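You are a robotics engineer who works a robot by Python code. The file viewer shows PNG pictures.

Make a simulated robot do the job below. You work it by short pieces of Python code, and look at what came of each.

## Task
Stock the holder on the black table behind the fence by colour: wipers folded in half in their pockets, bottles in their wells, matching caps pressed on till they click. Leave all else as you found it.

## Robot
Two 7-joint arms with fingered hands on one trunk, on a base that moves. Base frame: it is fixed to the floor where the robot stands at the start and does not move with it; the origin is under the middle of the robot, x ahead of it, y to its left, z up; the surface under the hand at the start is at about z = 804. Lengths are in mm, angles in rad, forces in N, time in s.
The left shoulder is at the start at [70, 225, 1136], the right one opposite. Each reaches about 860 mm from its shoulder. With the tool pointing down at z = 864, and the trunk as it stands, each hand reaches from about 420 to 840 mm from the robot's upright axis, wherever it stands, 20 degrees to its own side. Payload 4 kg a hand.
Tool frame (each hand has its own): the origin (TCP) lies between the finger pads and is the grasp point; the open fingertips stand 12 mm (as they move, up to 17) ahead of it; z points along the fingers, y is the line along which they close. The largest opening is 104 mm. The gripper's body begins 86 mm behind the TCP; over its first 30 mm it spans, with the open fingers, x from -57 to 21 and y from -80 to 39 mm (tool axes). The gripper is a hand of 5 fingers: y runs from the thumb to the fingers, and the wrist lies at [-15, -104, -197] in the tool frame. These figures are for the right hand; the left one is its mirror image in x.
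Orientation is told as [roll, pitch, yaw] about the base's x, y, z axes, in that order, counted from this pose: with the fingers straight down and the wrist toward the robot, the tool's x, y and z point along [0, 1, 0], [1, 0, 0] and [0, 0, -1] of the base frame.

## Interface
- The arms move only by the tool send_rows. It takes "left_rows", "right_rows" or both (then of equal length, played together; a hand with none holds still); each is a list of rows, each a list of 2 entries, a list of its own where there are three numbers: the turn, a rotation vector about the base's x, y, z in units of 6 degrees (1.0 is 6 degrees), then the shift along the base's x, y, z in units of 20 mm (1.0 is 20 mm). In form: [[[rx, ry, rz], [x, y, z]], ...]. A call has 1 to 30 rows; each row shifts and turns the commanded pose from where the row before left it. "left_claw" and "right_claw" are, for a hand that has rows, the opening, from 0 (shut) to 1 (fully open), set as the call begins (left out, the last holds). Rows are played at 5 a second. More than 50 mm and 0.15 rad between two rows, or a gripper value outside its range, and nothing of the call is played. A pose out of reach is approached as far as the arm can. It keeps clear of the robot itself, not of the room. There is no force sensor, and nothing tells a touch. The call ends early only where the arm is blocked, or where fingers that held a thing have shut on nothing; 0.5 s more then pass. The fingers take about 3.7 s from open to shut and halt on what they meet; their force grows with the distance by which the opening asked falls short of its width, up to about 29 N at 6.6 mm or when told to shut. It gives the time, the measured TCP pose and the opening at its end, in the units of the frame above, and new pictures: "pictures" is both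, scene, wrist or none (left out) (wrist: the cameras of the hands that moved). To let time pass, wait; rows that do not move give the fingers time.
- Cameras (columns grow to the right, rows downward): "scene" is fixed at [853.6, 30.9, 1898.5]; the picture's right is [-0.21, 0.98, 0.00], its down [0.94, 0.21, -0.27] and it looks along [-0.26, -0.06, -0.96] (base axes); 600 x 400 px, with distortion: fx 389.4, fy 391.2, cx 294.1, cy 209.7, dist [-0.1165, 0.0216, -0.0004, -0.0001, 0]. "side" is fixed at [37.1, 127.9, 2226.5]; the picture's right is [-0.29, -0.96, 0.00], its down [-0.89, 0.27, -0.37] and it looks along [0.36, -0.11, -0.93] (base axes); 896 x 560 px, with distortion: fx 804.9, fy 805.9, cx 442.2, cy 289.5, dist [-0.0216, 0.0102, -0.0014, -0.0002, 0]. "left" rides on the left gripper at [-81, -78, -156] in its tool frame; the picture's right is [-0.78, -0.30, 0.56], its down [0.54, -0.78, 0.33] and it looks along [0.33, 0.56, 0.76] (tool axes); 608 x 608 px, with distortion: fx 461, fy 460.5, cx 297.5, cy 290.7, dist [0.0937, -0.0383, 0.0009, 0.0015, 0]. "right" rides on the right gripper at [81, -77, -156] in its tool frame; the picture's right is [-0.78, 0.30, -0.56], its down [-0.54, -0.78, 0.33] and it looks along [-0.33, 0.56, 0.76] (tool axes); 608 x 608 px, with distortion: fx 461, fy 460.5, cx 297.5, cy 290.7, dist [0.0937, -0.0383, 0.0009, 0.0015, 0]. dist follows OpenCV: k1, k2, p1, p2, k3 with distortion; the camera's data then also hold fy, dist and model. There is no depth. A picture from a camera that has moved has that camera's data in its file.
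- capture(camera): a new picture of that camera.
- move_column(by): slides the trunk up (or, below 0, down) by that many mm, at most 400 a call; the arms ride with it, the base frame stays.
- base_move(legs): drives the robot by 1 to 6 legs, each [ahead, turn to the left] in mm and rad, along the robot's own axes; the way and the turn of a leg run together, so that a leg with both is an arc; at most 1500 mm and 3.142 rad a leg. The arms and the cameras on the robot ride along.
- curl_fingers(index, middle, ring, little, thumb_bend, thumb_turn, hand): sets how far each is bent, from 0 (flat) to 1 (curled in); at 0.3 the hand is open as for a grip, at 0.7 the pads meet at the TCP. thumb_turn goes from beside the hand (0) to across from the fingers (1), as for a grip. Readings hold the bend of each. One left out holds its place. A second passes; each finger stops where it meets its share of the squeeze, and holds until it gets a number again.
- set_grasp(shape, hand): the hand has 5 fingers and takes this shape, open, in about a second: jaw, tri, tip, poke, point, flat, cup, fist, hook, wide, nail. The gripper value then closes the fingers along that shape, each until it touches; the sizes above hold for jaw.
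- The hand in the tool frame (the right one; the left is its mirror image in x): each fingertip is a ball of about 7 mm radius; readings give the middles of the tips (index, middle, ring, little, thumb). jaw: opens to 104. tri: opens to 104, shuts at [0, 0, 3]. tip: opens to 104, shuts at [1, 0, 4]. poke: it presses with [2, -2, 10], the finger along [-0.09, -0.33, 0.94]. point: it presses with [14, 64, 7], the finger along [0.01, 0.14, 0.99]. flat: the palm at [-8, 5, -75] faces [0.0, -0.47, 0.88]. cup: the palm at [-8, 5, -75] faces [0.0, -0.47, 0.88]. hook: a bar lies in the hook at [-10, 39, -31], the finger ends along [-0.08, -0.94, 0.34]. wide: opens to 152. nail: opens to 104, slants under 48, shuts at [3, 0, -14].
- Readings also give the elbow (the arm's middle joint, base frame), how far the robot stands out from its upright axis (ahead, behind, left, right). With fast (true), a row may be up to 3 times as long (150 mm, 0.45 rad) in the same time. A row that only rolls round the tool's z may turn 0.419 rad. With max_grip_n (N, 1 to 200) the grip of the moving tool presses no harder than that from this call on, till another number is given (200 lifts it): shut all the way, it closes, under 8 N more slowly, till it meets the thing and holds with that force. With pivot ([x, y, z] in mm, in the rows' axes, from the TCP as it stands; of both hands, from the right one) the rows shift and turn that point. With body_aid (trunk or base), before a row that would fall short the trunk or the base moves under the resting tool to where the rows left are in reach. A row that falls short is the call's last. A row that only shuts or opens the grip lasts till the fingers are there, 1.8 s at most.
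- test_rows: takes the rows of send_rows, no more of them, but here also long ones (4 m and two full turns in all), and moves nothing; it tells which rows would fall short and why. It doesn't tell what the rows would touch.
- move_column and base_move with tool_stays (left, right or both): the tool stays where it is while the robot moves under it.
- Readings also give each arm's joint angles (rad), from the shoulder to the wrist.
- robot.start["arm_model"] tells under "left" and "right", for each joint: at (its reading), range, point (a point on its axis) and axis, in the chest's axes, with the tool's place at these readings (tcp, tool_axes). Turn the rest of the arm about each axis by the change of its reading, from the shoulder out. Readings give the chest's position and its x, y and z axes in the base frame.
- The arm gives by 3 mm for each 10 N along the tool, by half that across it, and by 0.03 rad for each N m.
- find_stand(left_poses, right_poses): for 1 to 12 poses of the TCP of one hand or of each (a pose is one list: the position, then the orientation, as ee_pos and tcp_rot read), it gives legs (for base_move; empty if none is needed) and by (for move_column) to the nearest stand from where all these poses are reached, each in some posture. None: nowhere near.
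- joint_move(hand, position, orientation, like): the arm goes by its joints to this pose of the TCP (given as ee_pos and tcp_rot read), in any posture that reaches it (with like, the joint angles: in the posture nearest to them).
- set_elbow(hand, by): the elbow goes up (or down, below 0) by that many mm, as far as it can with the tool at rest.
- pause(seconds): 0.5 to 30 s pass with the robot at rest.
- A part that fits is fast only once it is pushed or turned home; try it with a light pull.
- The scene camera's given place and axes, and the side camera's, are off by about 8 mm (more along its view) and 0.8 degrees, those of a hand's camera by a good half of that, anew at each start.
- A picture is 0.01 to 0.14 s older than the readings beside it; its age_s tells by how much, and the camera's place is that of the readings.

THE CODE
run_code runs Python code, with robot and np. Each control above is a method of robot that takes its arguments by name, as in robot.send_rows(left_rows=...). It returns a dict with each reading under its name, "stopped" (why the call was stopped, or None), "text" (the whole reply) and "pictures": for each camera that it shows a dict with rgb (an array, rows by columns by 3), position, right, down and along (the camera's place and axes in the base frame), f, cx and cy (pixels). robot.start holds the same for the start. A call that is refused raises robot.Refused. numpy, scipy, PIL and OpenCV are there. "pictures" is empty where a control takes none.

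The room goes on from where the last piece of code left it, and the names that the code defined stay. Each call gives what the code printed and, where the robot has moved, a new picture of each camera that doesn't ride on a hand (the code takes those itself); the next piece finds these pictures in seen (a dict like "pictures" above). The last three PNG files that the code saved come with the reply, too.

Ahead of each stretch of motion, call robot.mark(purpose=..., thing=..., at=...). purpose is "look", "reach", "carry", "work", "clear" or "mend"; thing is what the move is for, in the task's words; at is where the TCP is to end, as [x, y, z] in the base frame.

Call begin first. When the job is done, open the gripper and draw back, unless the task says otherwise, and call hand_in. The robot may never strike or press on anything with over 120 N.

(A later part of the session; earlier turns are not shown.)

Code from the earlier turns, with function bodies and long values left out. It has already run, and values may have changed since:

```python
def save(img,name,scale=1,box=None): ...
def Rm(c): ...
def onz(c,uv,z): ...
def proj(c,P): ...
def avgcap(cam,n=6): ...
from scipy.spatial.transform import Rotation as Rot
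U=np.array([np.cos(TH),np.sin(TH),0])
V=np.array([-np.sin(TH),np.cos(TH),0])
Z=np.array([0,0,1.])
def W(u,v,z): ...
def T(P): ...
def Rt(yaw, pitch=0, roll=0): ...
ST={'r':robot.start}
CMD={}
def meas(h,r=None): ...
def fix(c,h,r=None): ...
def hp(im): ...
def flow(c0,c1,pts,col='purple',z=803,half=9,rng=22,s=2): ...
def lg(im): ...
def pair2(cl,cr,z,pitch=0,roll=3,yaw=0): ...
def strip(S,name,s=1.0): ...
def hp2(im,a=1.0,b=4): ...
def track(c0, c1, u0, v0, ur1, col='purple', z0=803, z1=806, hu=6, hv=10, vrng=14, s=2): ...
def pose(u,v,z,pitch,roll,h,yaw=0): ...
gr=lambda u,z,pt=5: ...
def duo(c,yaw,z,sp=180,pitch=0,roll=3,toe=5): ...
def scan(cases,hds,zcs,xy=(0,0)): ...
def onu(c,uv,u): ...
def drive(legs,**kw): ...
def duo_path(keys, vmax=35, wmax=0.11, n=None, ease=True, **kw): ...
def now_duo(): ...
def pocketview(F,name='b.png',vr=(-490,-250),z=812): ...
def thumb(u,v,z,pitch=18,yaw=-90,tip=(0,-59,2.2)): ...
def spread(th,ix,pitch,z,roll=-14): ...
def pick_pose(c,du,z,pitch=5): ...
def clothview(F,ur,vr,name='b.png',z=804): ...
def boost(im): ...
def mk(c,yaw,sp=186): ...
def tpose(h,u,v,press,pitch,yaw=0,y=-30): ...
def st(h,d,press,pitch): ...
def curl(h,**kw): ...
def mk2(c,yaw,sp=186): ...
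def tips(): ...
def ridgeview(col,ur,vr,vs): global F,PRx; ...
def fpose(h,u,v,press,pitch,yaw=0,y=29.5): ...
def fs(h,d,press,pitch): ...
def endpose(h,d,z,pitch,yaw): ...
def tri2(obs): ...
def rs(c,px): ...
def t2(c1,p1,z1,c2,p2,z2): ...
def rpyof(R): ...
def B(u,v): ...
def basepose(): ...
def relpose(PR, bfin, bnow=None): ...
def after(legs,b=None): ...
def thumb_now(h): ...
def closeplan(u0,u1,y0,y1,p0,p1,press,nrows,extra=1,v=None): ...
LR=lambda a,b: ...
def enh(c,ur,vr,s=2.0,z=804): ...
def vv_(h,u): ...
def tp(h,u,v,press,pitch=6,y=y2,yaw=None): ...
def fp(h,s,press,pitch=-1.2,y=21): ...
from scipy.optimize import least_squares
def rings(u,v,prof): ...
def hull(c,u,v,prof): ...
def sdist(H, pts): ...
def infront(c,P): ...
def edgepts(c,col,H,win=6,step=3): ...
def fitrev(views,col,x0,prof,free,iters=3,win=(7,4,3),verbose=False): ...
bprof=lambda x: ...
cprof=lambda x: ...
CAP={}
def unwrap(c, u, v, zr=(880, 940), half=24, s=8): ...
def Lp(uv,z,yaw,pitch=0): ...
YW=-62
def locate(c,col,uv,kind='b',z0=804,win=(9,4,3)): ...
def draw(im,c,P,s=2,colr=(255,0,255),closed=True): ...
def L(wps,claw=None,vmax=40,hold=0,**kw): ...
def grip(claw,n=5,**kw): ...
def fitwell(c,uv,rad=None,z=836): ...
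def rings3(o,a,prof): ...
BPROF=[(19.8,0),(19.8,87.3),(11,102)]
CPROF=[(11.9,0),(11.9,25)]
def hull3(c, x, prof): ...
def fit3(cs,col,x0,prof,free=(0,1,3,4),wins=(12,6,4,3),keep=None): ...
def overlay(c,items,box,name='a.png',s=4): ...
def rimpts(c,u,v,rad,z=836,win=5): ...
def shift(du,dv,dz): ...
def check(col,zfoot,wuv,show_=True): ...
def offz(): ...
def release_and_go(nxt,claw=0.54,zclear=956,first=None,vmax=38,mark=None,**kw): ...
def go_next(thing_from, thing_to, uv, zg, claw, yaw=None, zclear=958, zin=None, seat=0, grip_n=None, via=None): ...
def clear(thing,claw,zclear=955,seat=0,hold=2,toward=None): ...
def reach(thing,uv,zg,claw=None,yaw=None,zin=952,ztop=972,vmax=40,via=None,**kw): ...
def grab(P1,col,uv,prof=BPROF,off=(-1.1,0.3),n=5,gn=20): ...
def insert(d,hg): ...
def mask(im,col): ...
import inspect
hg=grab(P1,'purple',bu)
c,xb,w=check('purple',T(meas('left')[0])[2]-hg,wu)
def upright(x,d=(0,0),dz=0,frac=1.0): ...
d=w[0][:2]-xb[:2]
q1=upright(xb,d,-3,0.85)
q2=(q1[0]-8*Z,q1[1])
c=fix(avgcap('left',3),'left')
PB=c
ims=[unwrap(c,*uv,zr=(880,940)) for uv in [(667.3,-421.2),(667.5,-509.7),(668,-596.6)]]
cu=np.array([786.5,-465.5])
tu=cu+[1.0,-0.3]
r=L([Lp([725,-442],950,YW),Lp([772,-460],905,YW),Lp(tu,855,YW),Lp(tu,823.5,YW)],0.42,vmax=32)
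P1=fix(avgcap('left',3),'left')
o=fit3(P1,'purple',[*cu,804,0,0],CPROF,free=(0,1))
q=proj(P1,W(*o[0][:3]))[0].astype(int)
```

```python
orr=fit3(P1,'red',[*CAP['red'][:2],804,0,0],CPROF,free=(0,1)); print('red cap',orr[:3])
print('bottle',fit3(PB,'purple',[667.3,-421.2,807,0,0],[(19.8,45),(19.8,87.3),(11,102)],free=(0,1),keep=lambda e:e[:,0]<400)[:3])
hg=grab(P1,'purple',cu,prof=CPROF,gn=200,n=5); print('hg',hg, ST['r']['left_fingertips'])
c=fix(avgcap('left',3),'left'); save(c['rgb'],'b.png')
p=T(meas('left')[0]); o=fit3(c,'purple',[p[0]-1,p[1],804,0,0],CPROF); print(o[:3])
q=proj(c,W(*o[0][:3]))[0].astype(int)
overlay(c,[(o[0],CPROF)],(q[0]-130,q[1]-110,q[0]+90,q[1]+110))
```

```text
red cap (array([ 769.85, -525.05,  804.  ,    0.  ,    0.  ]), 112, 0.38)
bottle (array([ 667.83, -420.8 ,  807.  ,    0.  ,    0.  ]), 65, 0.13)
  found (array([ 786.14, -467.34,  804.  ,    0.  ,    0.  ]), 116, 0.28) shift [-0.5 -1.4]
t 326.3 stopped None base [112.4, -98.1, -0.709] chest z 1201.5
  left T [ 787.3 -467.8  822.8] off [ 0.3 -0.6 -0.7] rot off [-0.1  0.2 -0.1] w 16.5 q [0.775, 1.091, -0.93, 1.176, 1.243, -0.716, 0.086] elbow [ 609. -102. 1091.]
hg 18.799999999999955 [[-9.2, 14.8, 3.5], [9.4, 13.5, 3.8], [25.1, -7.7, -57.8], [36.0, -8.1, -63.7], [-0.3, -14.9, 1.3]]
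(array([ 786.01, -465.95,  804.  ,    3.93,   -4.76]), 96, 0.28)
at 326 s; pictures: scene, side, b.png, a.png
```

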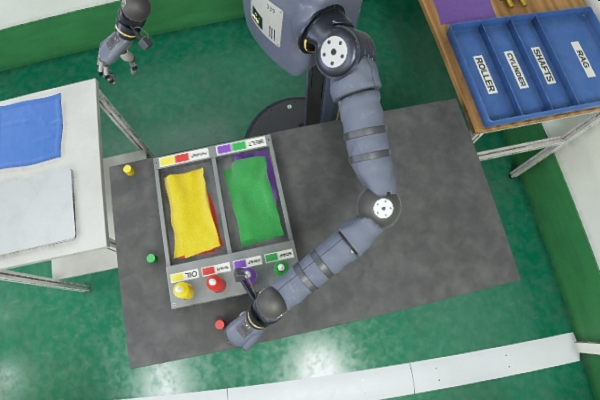

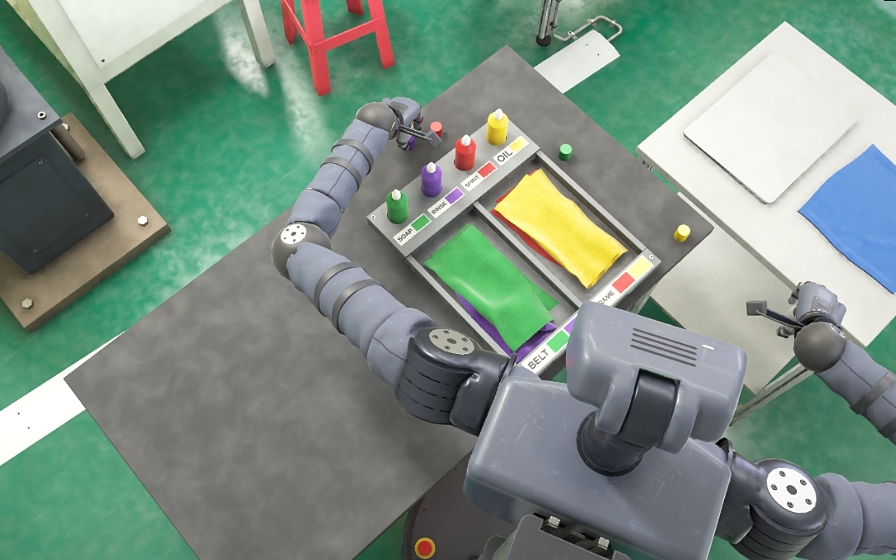

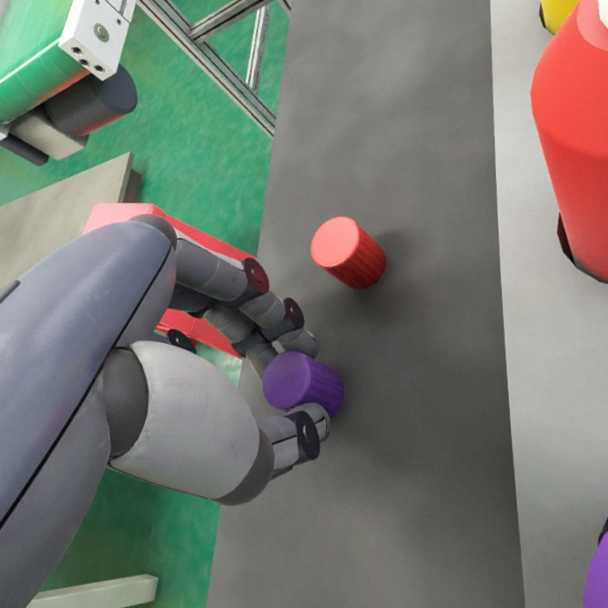

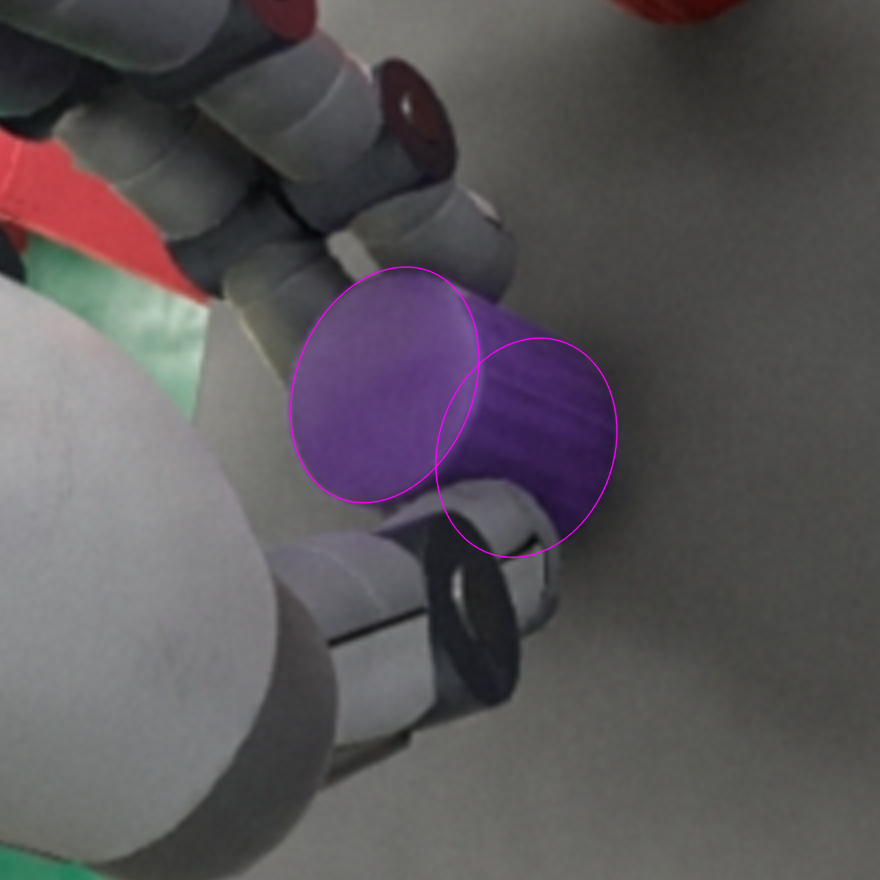

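```python
def axis(x):
    a=Z+np.tan(np.radians(x[3]))*U+np.tan(np.radians(x[4]))*V; return a/np.linalg.norm(a)
def inhand(x):
    P,R=meas('left'); return R.T@(W(*x[:3])-P), R.T@axis(x)
def cappose(ih,uv,zfoot,R0=None):
    # hand pose that puts the cap's mouth at uv,zfoot, level
    f,a=ih; R0=Rt(YW,0) if R0 is None else R0; aw=R0@a; rv=np.cross(aw,Z); n=np.linalg.norm(rv)
    R=Rot.from_rotvec(rv/max(n,1e-9)*np.arcsin(n)).as_matrix()@R0
    return (W(uv[0],uv[1],zfoot)-R@f,R)
def capnow(ih):
    P,R=meas('left'); f=T(P+R@ih[0]); a=R@ih[1]
    return np.r_[f,np.degrees(np.arctan2(a@U,a@Z)),np.degrees(np.arctan2(a@V,a@Z))]
x0=o[0].copy(); x0[2]=805.0
o=fit3(c,'purple',x0,CPROF); print(o[:3]); ih=inhand(o[0]); print(ih)
nu=np.array([667.7,-420.9])
q=cappose(ih,nu,937)
robot.mark(purpose='carry',thing='purple cap',at=[float(x) for x in cappose(ih,nu,909)[0]])
p=T(CMD['left'][0])
r=L([Lp(p[:2]+[-1,0.5],860,YW),(W(765,-458,930),q[1]),(W(705,-434,962),q[1]),q],vmax=32)
c=fix(avgcap('left',4),'left'); save(c['rgb'],'b.png')
xe=capnow(ih); print('expected',xe.round(2), r['left_fingertips'])
o=fit3(c,'purple',xe,CPROF); print(o[:3])
qq=proj(c,W(*o[0][:3]))[0].astype(int)
overlay(c,[(o[0],CPROF),([*nu,807,0,0],[(19.8,87.3),(11,102),(8,102),(8,108),(2,124)])],(qq[0]-110,qq[1]-100,qq[0]+130,qq[1]+100))
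```

```text
(array([ 785.63, -465.81,  805.  ,    2.31,   -4.4 ]), 96, 0.23)
(array([-0.48058261, -2.50484865, 17.80656718]), array([-0.00336406,  0.08455908, -0.99641279]))
t 328.6 stopped None base [112.4, -98.1, -0.709] chest z 1201.5
  left T [ 668.4 -421.3  954.3] off [-0.3  0.2 -0.7] rot off [0.1 0.1 0.2] w 13.6 q [0.707, 1.508, -0.864, 1.963, 1.021, -0.834, 0.703] elbow [ 610.    0. 1183.]
expected [ 6.6741e+02 -4.2064e+02  9.3635e+02  5.0000e-02 -1.4000e-01] [[-10.4, 14.7, 4.4], [12.0, 12.4, 2.1], [25.2, -3.9, -65.7], [37.7, -5.7, -70.0], [1.4, -14.5, 1.9]]
(array([ 6.6799e+02, -4.2160e+02,  9.3635e+02,  4.1000e-01, -2.6000e-01]), 96, 0.17)
at 329 s; pictures: scene, side, b.png, a.png
```

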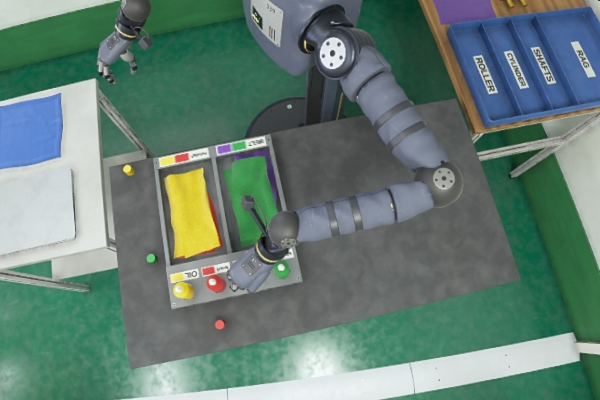

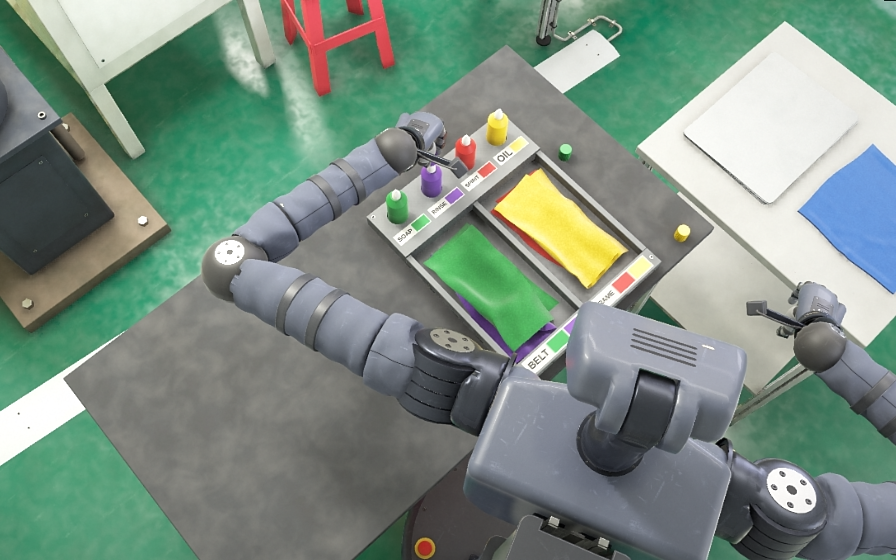

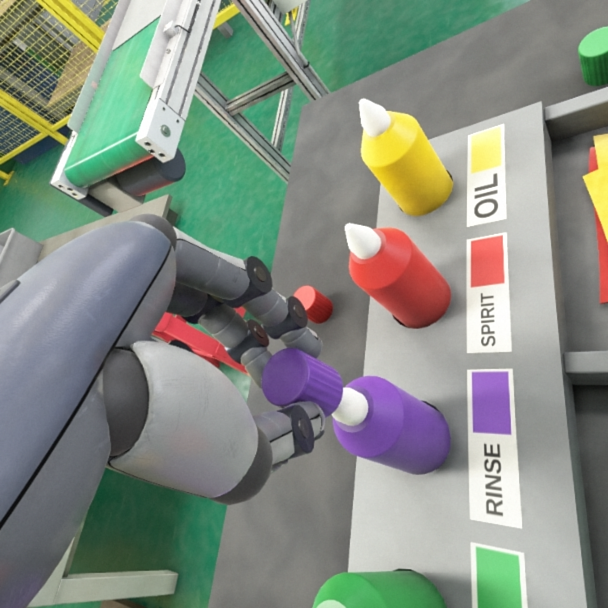

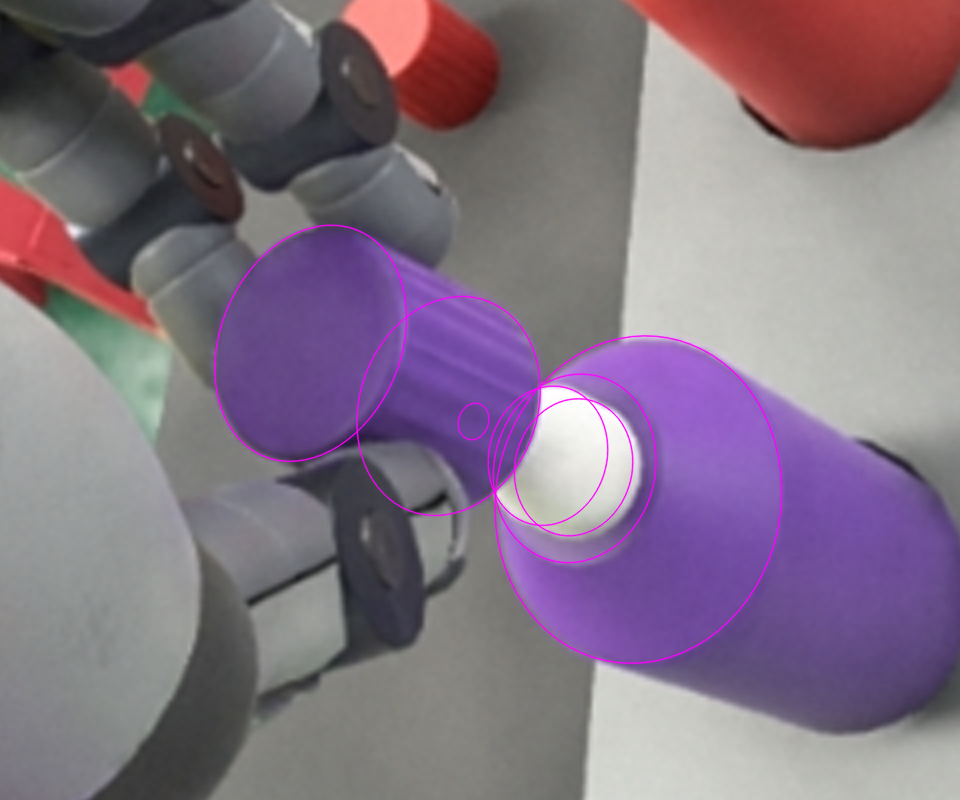

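```python
from scipy.ndimage import map_coordinates
def fitnoz(c,uv,z=909,r=8.0,span=100,verbose=True):
    # near-side foot of the white nozzle against the coloured neck
    im=c['rgb'].astype(float); wh=im.min(2)
    x=np.array(uv,float); cp=T(np.array(c['position']))
    for it,win in enumerate((2.5,1.5,1.2)):
        a0=np.arctan2(*(cp[:2]-x)[::-1]); pts=[]
        for a in a0+np.radians(np.arange(-span+20,span-19,5)):
            rr=np.arange(r-win,r+win,0.05); P=np.array([W(x[0]+s*np.cos(a),x[1]+s*np.sin(a),z) for s in rr]); p=proj(c,P)
            v=map_coordinates(wh,[p[:,1],p[:,0]],order=3); g=np.gradient(v); i=np.argmin(g)
            if 2<i<len(rr)-3 and v[:i].max()-v[i:].min()>50: pts.append([x[0]+rr[i]*np.cos(a),x[1]+rr[i]*np.sin(a)])
        pts=np.array(pts)
        s=least_squares(lambda y:np.linalg.norm(pts-y,axis=1)-r,x,loss='cauchy',f_scale=0.2); x=s.x
    s2=least_squares(lambda y:np.linalg.norm(pts-y[:2],axis=1)-y[2],[*x,r],loss='cauchy',f_scale=0.2)
    if verbose: print('nozzle',x.round(2),len(pts),round(float(np.median(abs(s.fun))),2),'free r',s2.x.round(2))
    return x
n1=fitnoz(c,nu); fitnoz(PB,nu)
for cc in (c,PB): fitnoz(cc,(667.5,-509.7)); fitnoz(cc,(667,-597))
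print(fit3(c,'purple',[*nu,807,0,0],[(19.8,45),(19.8,87.3)],free=(0,1),keep=lambda e:(e[:,0]>355)&(e[:,0]<410))[:3])
print(fitwell(c,(667.1,-421.2),20.6))
```

```text
nozzle [ 666.66 -420.55] 33 0.01 free r [ 666.64 -420.54    7.99]
nozzle [ 667.41 -420.83] 33 0.05 free r [ 667.37 -420.82    7.97]
nozzle [ 667.08 -508.99] 33 0.05 free r [ 667.04 -508.94    7.95]
nozzle [ 668.18 -594.5 ] 33 0.15 free r [ 667.83 -593.81    7.59]
nozzle [ 667.83 -509.55] 33 0.05 free r [ 667.82 -509.54    7.99]
nozzle [ 668.96 -595.5 ] 30 0.19 free r [ 668.76 -595.07    7.69]
(array([ 667.25, -420.54,  807.  ,    0.  ,    0.  ]), 41, 0.19)
(array([ 667.18, -420.91,   20.6 ]), 24, 0.19)
at 329 s; pictures: none, as the robot has not moved
```

```python
ih=inhand(o[0]); d=np.array([666.8,-420.6])-o[0][:2]; print(d)
robot.mark(purpose='work',thing='purple cap: press it on',at=[float(x) for x in shift(*d,909-o[0][2])[0]])
r=L([shift(*d,-5),shift(*d,909-o[0][2])],vmax=7)
def capstate(col,ih,nu,name='a.png',n=3):
    c=fix(avgcap('left',n),'left'); xe=capnow(ih); x=np.r_[nu,xe[2],0,0]
    o1=fit3(c,col,xe,CPROF,free=(2,3,4),wins=(4,3)); 
    print('  by hand',xe.round(2),'off',round(offz(),2),'tips',ST['r']['left_fingertips'][0],ST['r']['left_fingertips'][1],ST['r']['left_fingertips'][4])
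    qq=proj(c,W(*xe[:3]))[0].astype(int)
    a=overlay(c,[(xe,CPROF),([*nu,807,0,0],[(19.8,87.3),(11,102)])],(qq[0]-100,qq[1]-80,qq[0]+80,qq[1]+80),name=None)
    b=overlay(c,[],(qq[0]-100,qq[1]-80,qq[0]+80,qq[1]+80),name=None)
    save(np.hstack([a,b]),name); return c
nu=np.array([666.8,-420.6])
c=capstate('purple',ih,nu)
```

```text
[-1.19  1.  ]
t 330.3 stopped None base [112.4, -98.1, -0.709] chest z 1201.6
  left T [ 667.  -421.   930.9] off [-0.5 -0.5  3.3] rot off [-0.1 -0.   0.1] w 11.7 q [0.667, 1.492, -0.888, 1.95, 0.956, -0.782, 0.744] elbow [ 610.   -2. 1177.]
  by hand [ 6.6659e+02 -4.2137e+02  9.1295e+02  4.0000e-01 -0.0000e+00] off 3.3 tips [-14.0, 10.7, 2.2] [8.9, 13.5, 2.8] [4.5, -14.2, 1.9]
at 330 s; pictures: scene, side, a.png
```

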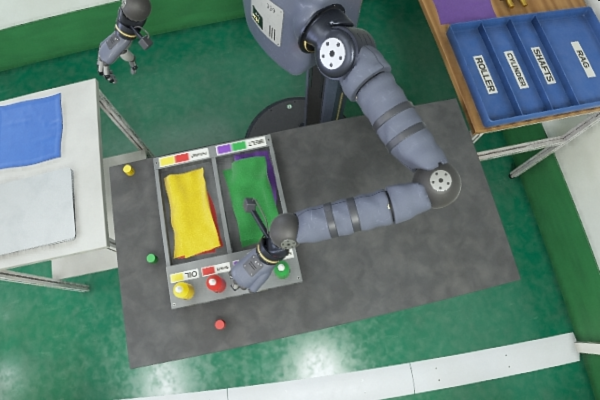

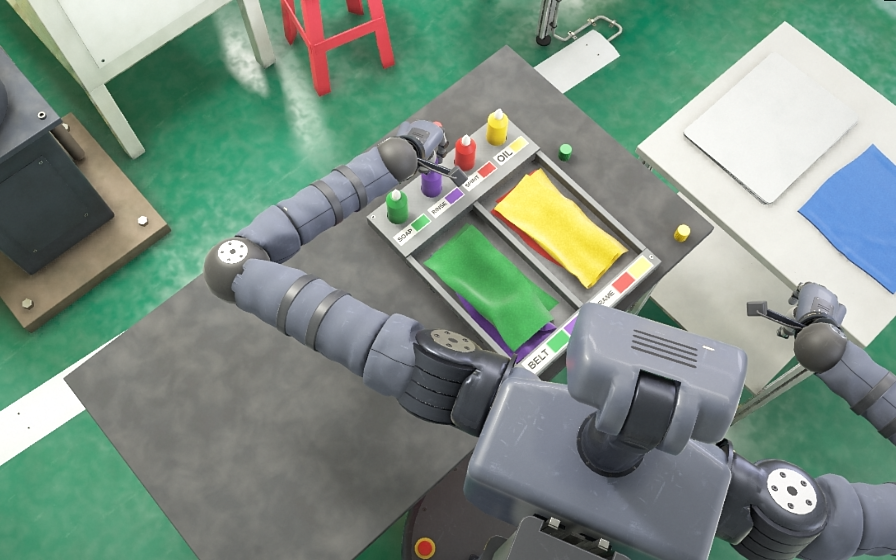

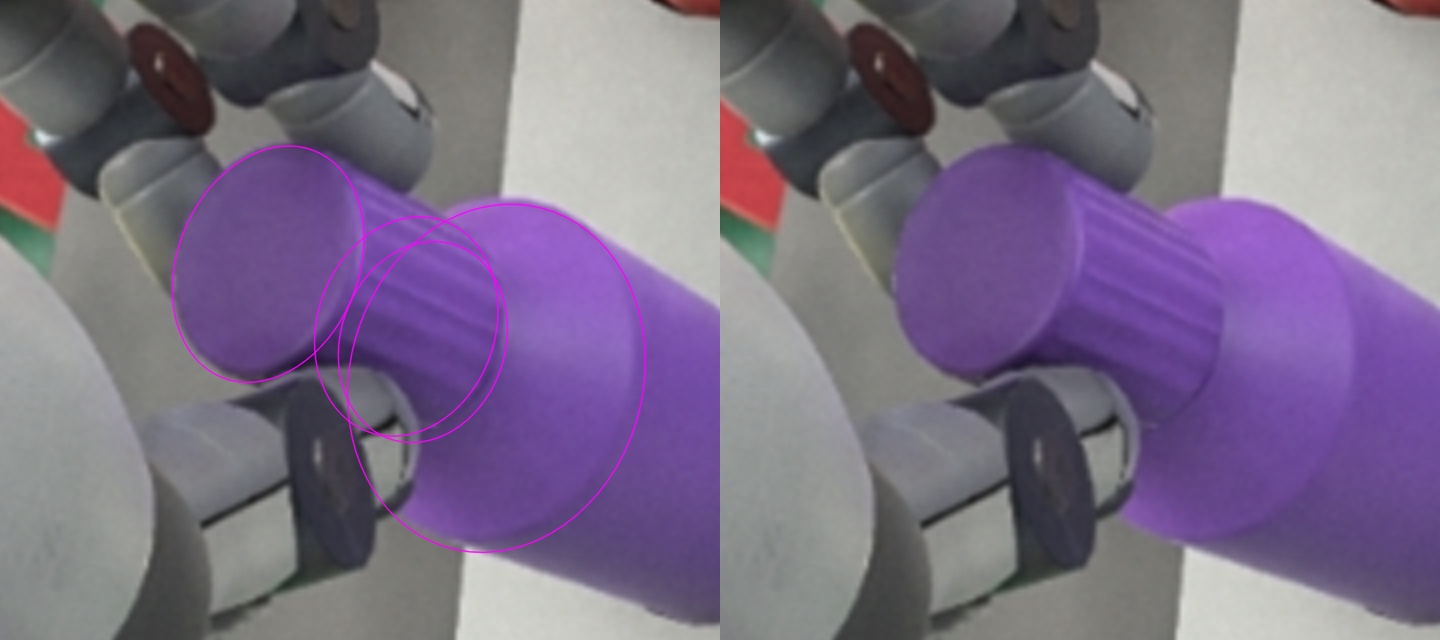

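```python
def ringfit(c,x,r,z,free,a_rng,sign,chan='lum',wins=(2.0,1.2,1.0),dbg=False):
    # edge of a ring (strongest gradient along the radius); angles counted from the direction to the camera
    im=c['rgb'].astype(float); x=np.array([x[0],x[1],z],float); cp=T(np.array(c['position']))
    for win in wins:
        a0=np.arctan2(*(cp[:2]-x[:2])[::-1]); pts=[]
        for a in a0+np.radians(a_rng):
            rr=np.arange(r-win,r+win,0.05); P=np.array([W(x[0]+s*np.cos(a),x[1]+s*np.sin(a),x[2]) for s in rr]); p=proj(c,P)
            v=np.stack([map_coordinates(im[...,k],[p[:,1],p[:,0]],order=3) for k in range(3)],1); g=np.linalg.norm(np.gradient(v,axis=0),axis=1); i=np.argmax(g)
            if 1<i<len(rr)-2: pts.append(p[i])
        pts=np.array(pts)
        def res(y):
            z_=x.copy(); z_[list(free)]=y; Q=np.array([T(onz(c,p,z_[2])) for p in pts]); return np.linalg.norm(Q[:,:2]-z_[:2],axis=1)-r
        y0=x[list(free)]; s=least_squares(res,y0,loss='cauchy',f_scale=0.15,diff_step=None,x_scale=1.0); x[list(free)]=s.x
    return x.round(2),len(pts),round(float(np.median(abs(s.fun))),2)
def capheight(c,uv,ztop):
    b=ringfit(c,uv,19.8,894.3,(0,1),np.arange(-70,100,5),0)
    t=ringfit(c,b[0],11.9,ztop,(0,1),np.arange(90,270,6),0)
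    cp=T(np.array(c['position'])); ray=t[0]-cp; s=((b[0][:2]-cp[:2])@ray[:2])/(ray[:2]@ray[:2]); Q=cp+s*ray
    print('  bottle',b,'cap top',t,'-> top z on the bottle axis',Q.round(2)); return Q
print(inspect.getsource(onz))
c_pre=c
capheight(c,(667.8,-421.2),938)
r=L([shift(0,0,-5)],vmax=2.5,hold=1)
c=capstate('purple',ih,nu)
capheight(c,(667.8,-421.2),capnow(ih)[2]+25)
```

```text
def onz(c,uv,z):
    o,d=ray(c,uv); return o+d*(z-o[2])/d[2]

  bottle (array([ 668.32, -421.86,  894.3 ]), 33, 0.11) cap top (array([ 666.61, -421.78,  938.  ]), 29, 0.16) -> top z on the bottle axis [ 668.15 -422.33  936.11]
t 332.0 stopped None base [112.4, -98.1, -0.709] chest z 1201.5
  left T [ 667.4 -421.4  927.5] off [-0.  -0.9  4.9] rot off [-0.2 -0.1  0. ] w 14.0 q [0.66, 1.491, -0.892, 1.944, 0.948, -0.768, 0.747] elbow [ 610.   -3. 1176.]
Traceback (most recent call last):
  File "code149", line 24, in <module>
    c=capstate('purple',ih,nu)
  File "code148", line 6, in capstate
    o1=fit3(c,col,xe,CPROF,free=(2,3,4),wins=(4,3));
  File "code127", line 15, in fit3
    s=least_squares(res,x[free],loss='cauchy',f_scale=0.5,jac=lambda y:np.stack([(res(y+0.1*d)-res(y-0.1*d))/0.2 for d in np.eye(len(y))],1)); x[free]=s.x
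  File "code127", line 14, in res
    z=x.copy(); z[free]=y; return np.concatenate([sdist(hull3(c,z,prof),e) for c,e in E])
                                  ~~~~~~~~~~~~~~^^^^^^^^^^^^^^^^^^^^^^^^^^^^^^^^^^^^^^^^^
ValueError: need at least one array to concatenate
at 332 s; pictures: scene, side
```

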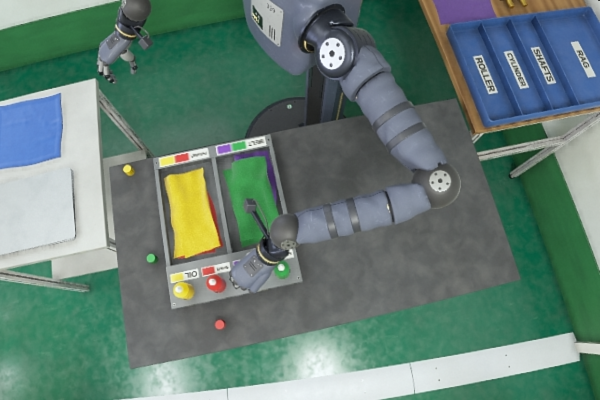

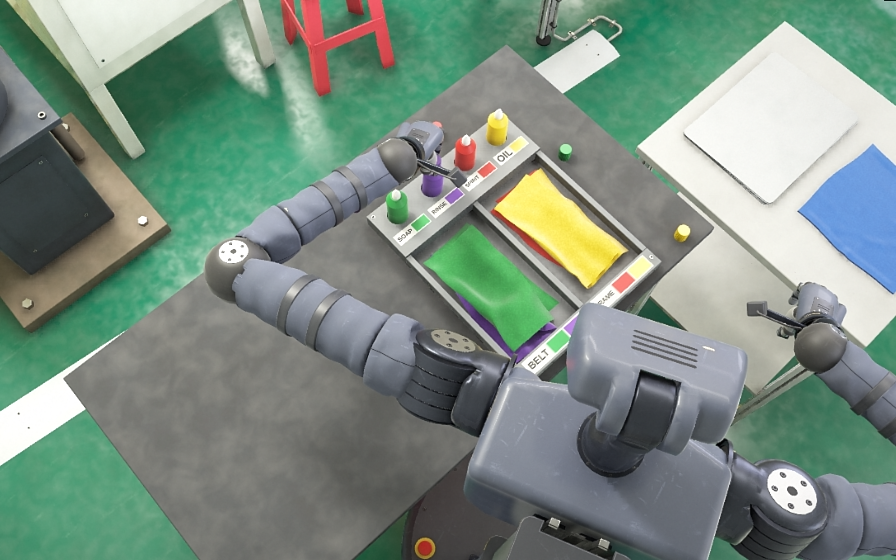

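```python
def capstate(col,ih,nu,name='a.png',n=3):
    c=fix(avgcap('left',n),'left'); xe=capnow(ih)
    print('  by hand',xe.round(2).tolist(),'off',round(offz(),2),'w',ST['r']['left_width'],'tips',ST['r']['left_fingertips'][0],ST['r']['left_fingertips'][1],ST['r']['left_fingertips'][4])
    qq=proj(c,W(*xe[:3]))[0].astype(int)
    a=overlay(c,[([*nu,909,0,0],CPROF),([*nu,807,0,0],[(19.8,87.3)])],(qq[0]-100,qq[1]-80,qq[0]+80,qq[1]+80),name=None)
    b=overlay(c,[],(qq[0]-100,qq[1]-80,qq[0]+80,qq[1]+80),name=None)
    save(np.hstack([a,b]),name); return c
c=capstate('purple',ih,(668.3,-421.9))
save(c['rgb'],'b.png')
capheight(c,(668.3,-421.9),935)
```

```text
by hand [667.08, -421.85, 909.55, 0.32, 0.15] off 4.9 w 14.0 tips [-2.5, 17.9, 4.0] [8.8, 1.0, -2.1] [-14.0, -11.1, 0.7]
  bottle (array([ 667.52, -421.82,  894.3 ]), 21, 0.3) cap top (array([ 667.51, -421.58,  935.  ]), 24, 0.27) -> top z on the bottle axis [ 667.6  -421.61  934.9 ]
at 332 s; pictures: a.png, b.png
```

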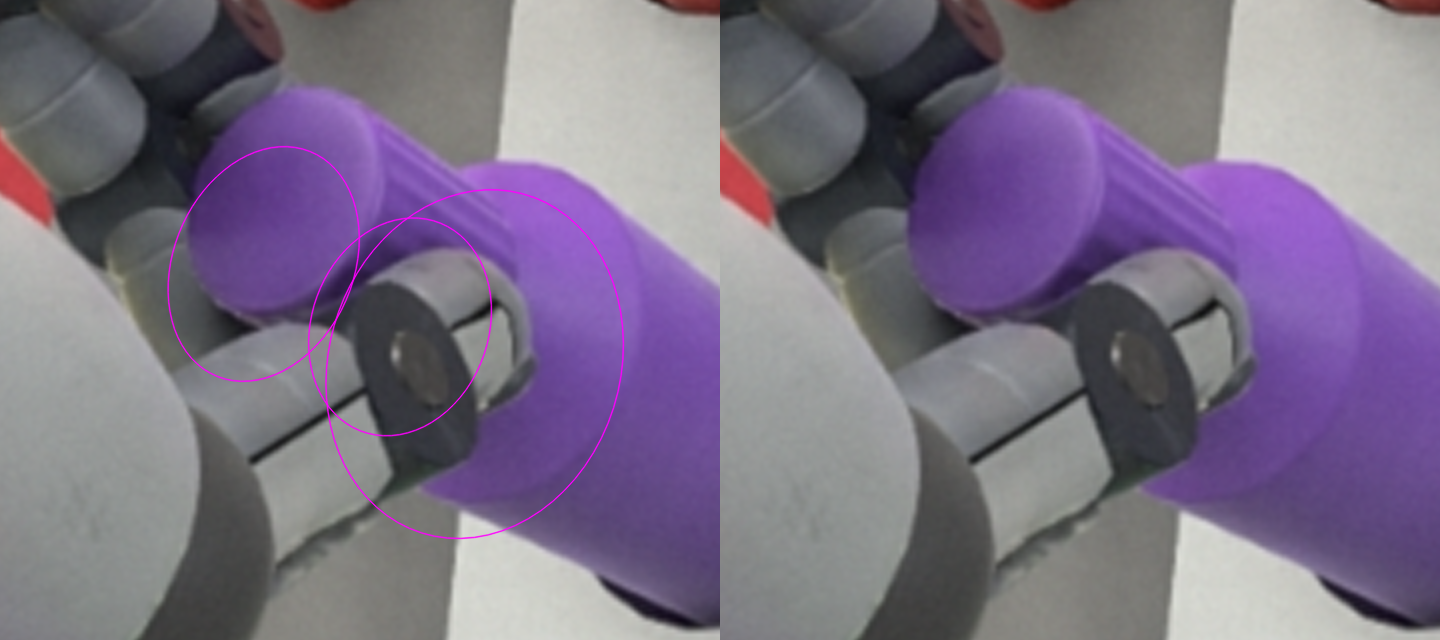

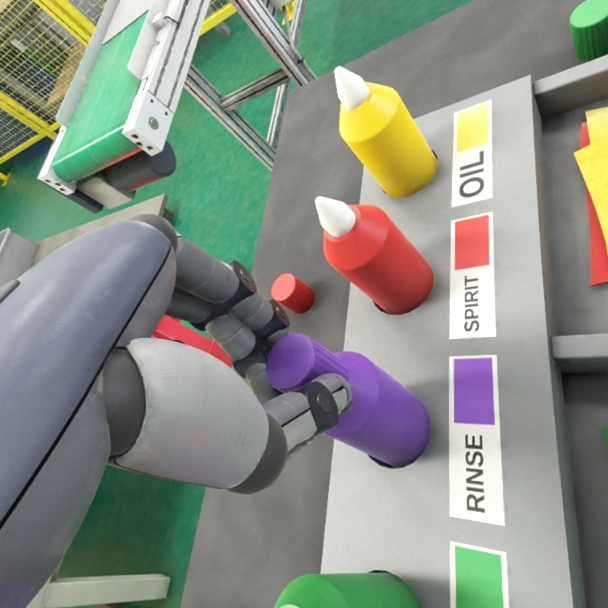

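```python
b=ringfit(c,(666.8,-425.5),19.8,894.3,(0,1),np.arange(-70,100,5),0); print(b)
t=ringfit(c,(666.3,-428),11.9,934,(0,1),np.arange(0,360,6),0); print(t)
t2=ringfit(c,(666.3,-428),11.9,934,(0,1),np.arange(110,250,6),0); print(t2)
qq=proj(c,W(667,-424,909))[0].astype(int)
overlay(c,[([*b[0][:2],894.3,0,0],[(19.8,0)]),([*t2[0][:2],934,0,0],[(11.9,0)]),([667.2,-421.1,836,0,0],[(20.6,0)])],(qq[0]-90,qq[1]-70,qq[0]+120,qq[1]+110),s=5)
```

```text
(array([ 666.57, -426.  ,  894.3 ]), 34, 0.26)
(array([ 667.04, -427.88,  934.  ]), 53, 0.36)
(array([ 667.11, -428.07,  934.  ]), 24, 0.18)
at 332 s; pictures: a.png
```

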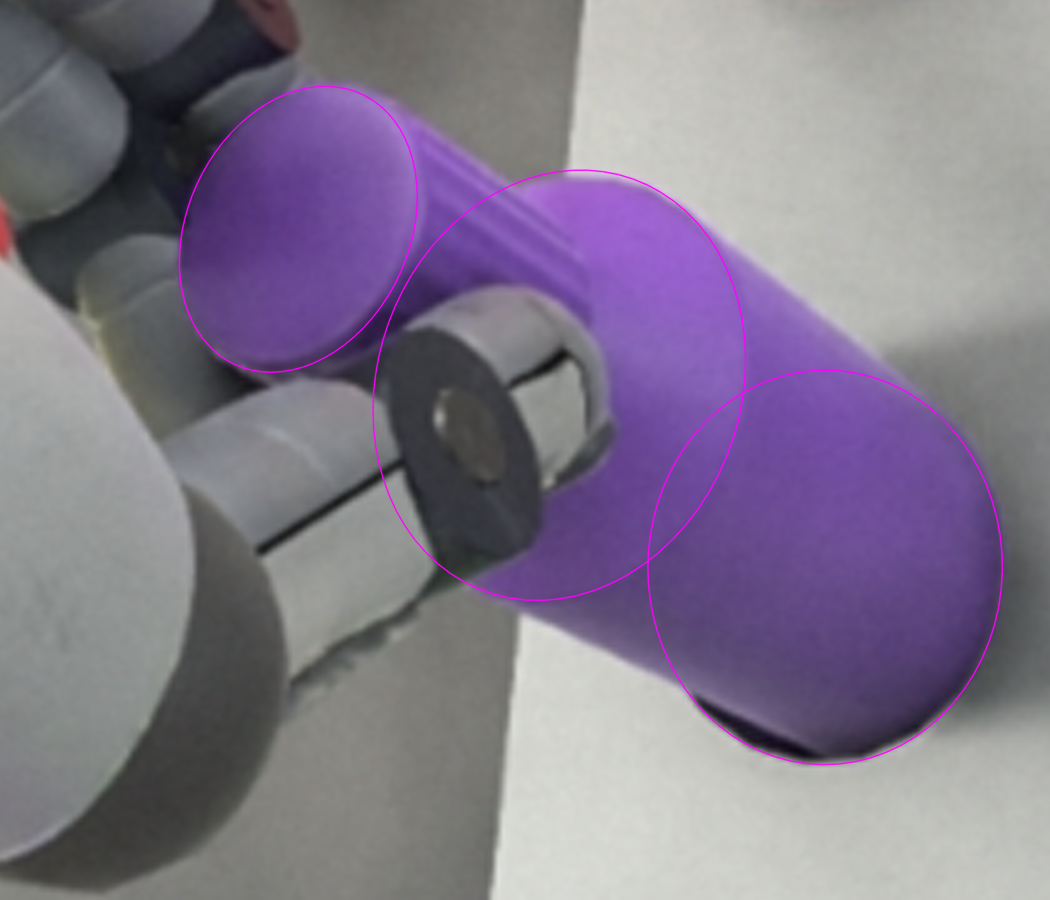

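```python
robot.mark(purpose='work',thing='purple cap: light pull to check it',at=[float(x) for x in shift(0,5,12)[0]])
r=L([shift(0,4,5),shift(0,5,12)],0,vmax=3.5,max_grip_n=10)
c=capstate('purple',ih,(667.3,-421.3))
save(c['rgb'],'b.png')
```

```text
t 333.6 stopped None base [112.4, -98.1, -0.709] chest z 1201.5
  left T [ 667.6 -415.9  933.8] off [ 0.2 -0.4 -0.8] rot off [0.1 0.1 0.1] w 14.0 q [0.663, 1.515, -0.887, 1.963, 0.97, -0.777, 0.742] elbow [ 609.    2. 1183.]
  by hand [667.26, -416.21, 915.85, 0.41, -0.26] off -0.8 w 14.0 tips [-8.9, 16.0, 4.0] [9.5, 12.1, 3.0] [0.0, -15.8, 3.1]
at 334 s; pictures: scene, side, a.png, b.png
```

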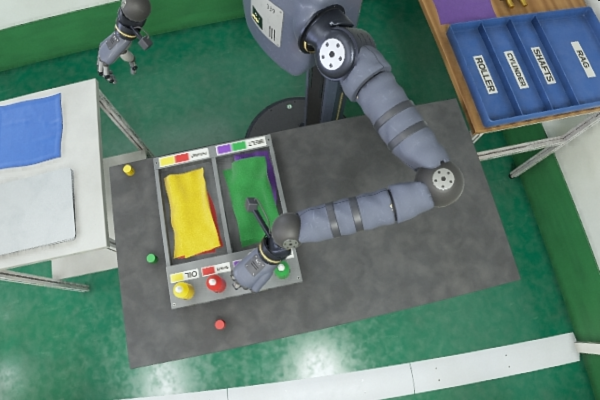

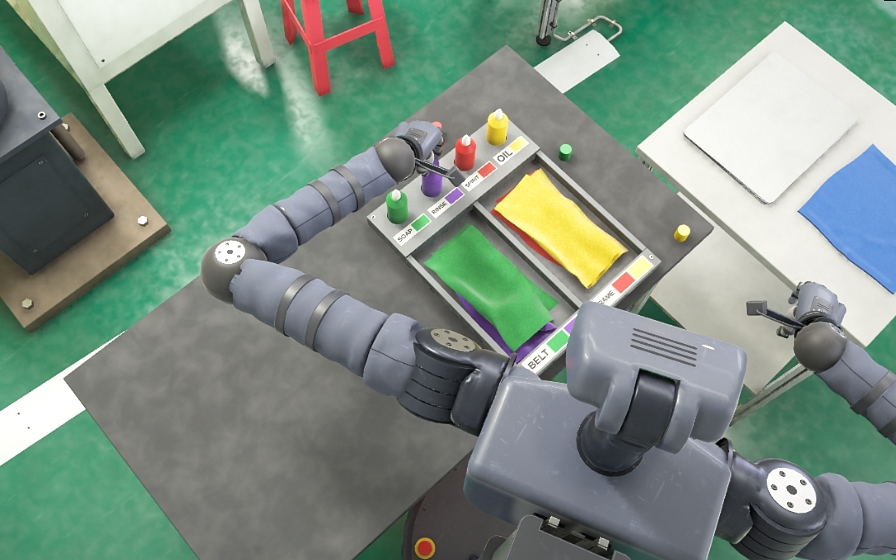

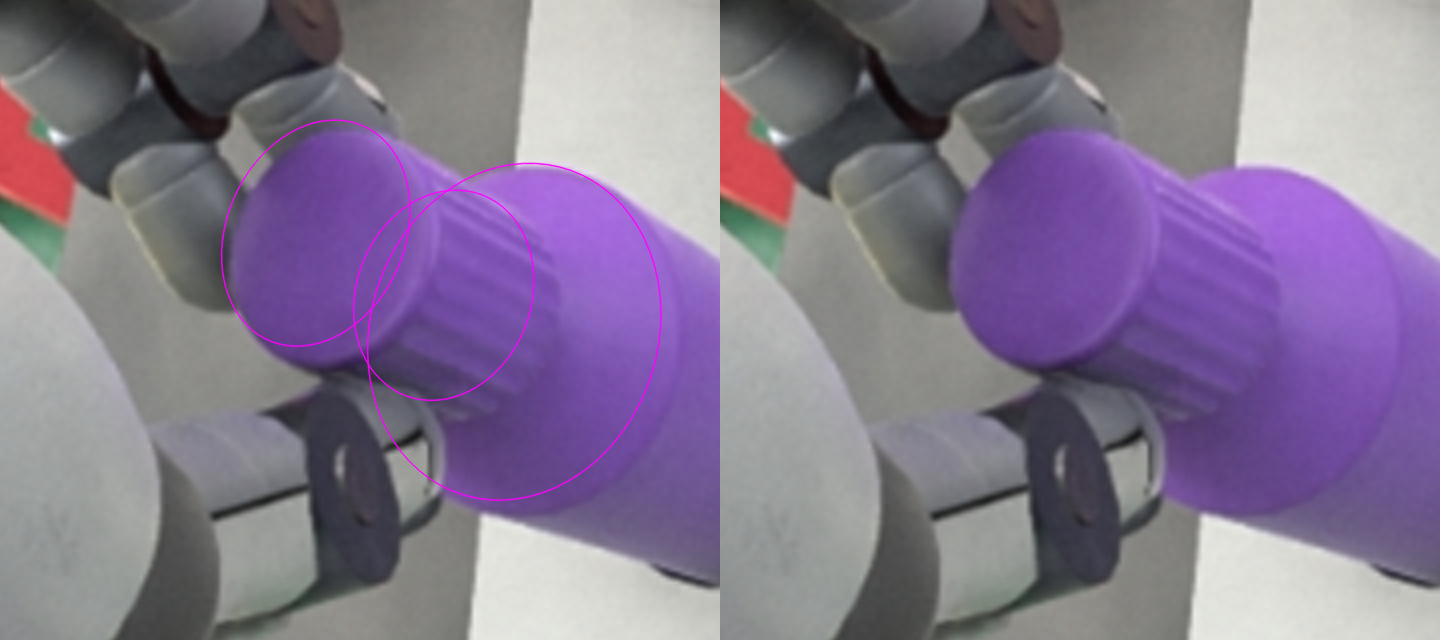

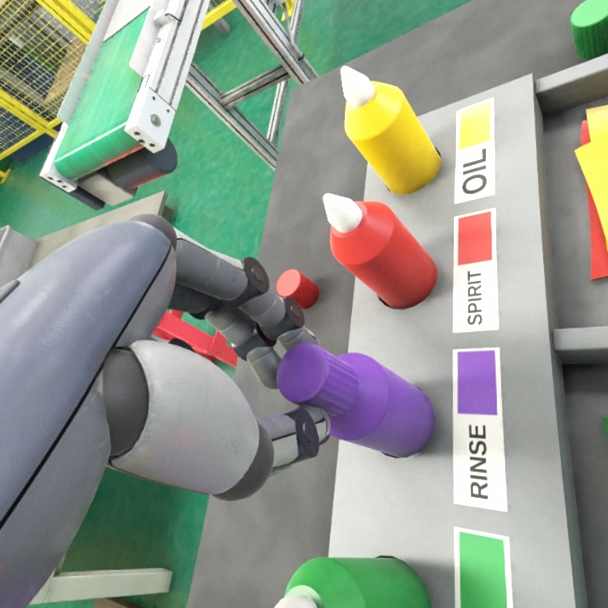

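```python
c_pull=c
def ring3(c,px0,r,z0,a_rng,wins=(3,2,1.2,1.0)):
    x=T(onz(c,px0,z0)); x=ringfit(c,x,r,z0,(0,1),a_rng,0,wins=wins)[0]
    return ringfit(c,x,r,z0,(0,1,2),a_rng,0,wins=(1.0,1.0))
def pc(cc,x): return proj(cc,W(*x))[0]
qq=proj(c,W(*capnow(ih)[:3]))[0].astype(int)
ptop=np.array([qq[0]-100+335/4,qq[1]-80+250/4]); psh=np.array([qq[0]-100+525/4,qq[1]-80+342/4])
A=np.arange(100,262,4); 
print('pull top',ring3(c,ptop,11.9,938,A),'shoulder',ring3(c,psh,19.8,897,np.arange(-100,100,4)))
print('pre top',ring3(c_pre,pc(c_pre,(666.6,-421.8,938)),11.9,936,A),'shoulder',ring3(c_pre,pc(c_pre,(668.3,-421.9,894.3)),19.8,894.3,np.arange(-100,100,4)))
print('free shoulder',ring3(PB,pc(PB,(667.5,-420.8,894.3)),19.8,894.3,np.arange(-100,100,4)))
print('table top',ring3(P1,pc(P1,(786.14,-467.34,829)),11.9,829,A))
t=ring3(c,ptop,11.9,938,A)[0]; s_=ring3(c,psh,19.8,897,np.arange(-100,100,4))[0]
overlay(c,[([*t,0,0],[(11.9,0)]),([*s_,0,0],[(19.8,0)]),([667.2,-421.1,836,0,0],[(20.6,0)])],(qq[0]-70,qq[1]-70,qq[0]+140,qq[1]+100),s=5)
```

```text
pull top (array([ 665.52, -419.9 ,  934.47]), 41, 0.08) shoulder (array([ 662.62, -419.07,  897.68]), 47, 0.14)
pre top (array([ 670.67, -423.21,  933.64]), 41, 0.08) shoulder (array([ 668.21, -421.75,  894.33]), 47, 0.2)
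free shoulder (array([ 667.37, -420.73,  894.28]), 46, 0.13)
table top (array([ 790.3 , -468.46,  824.15]), 39, 0.05)
at 334 s; pictures: a.png
```

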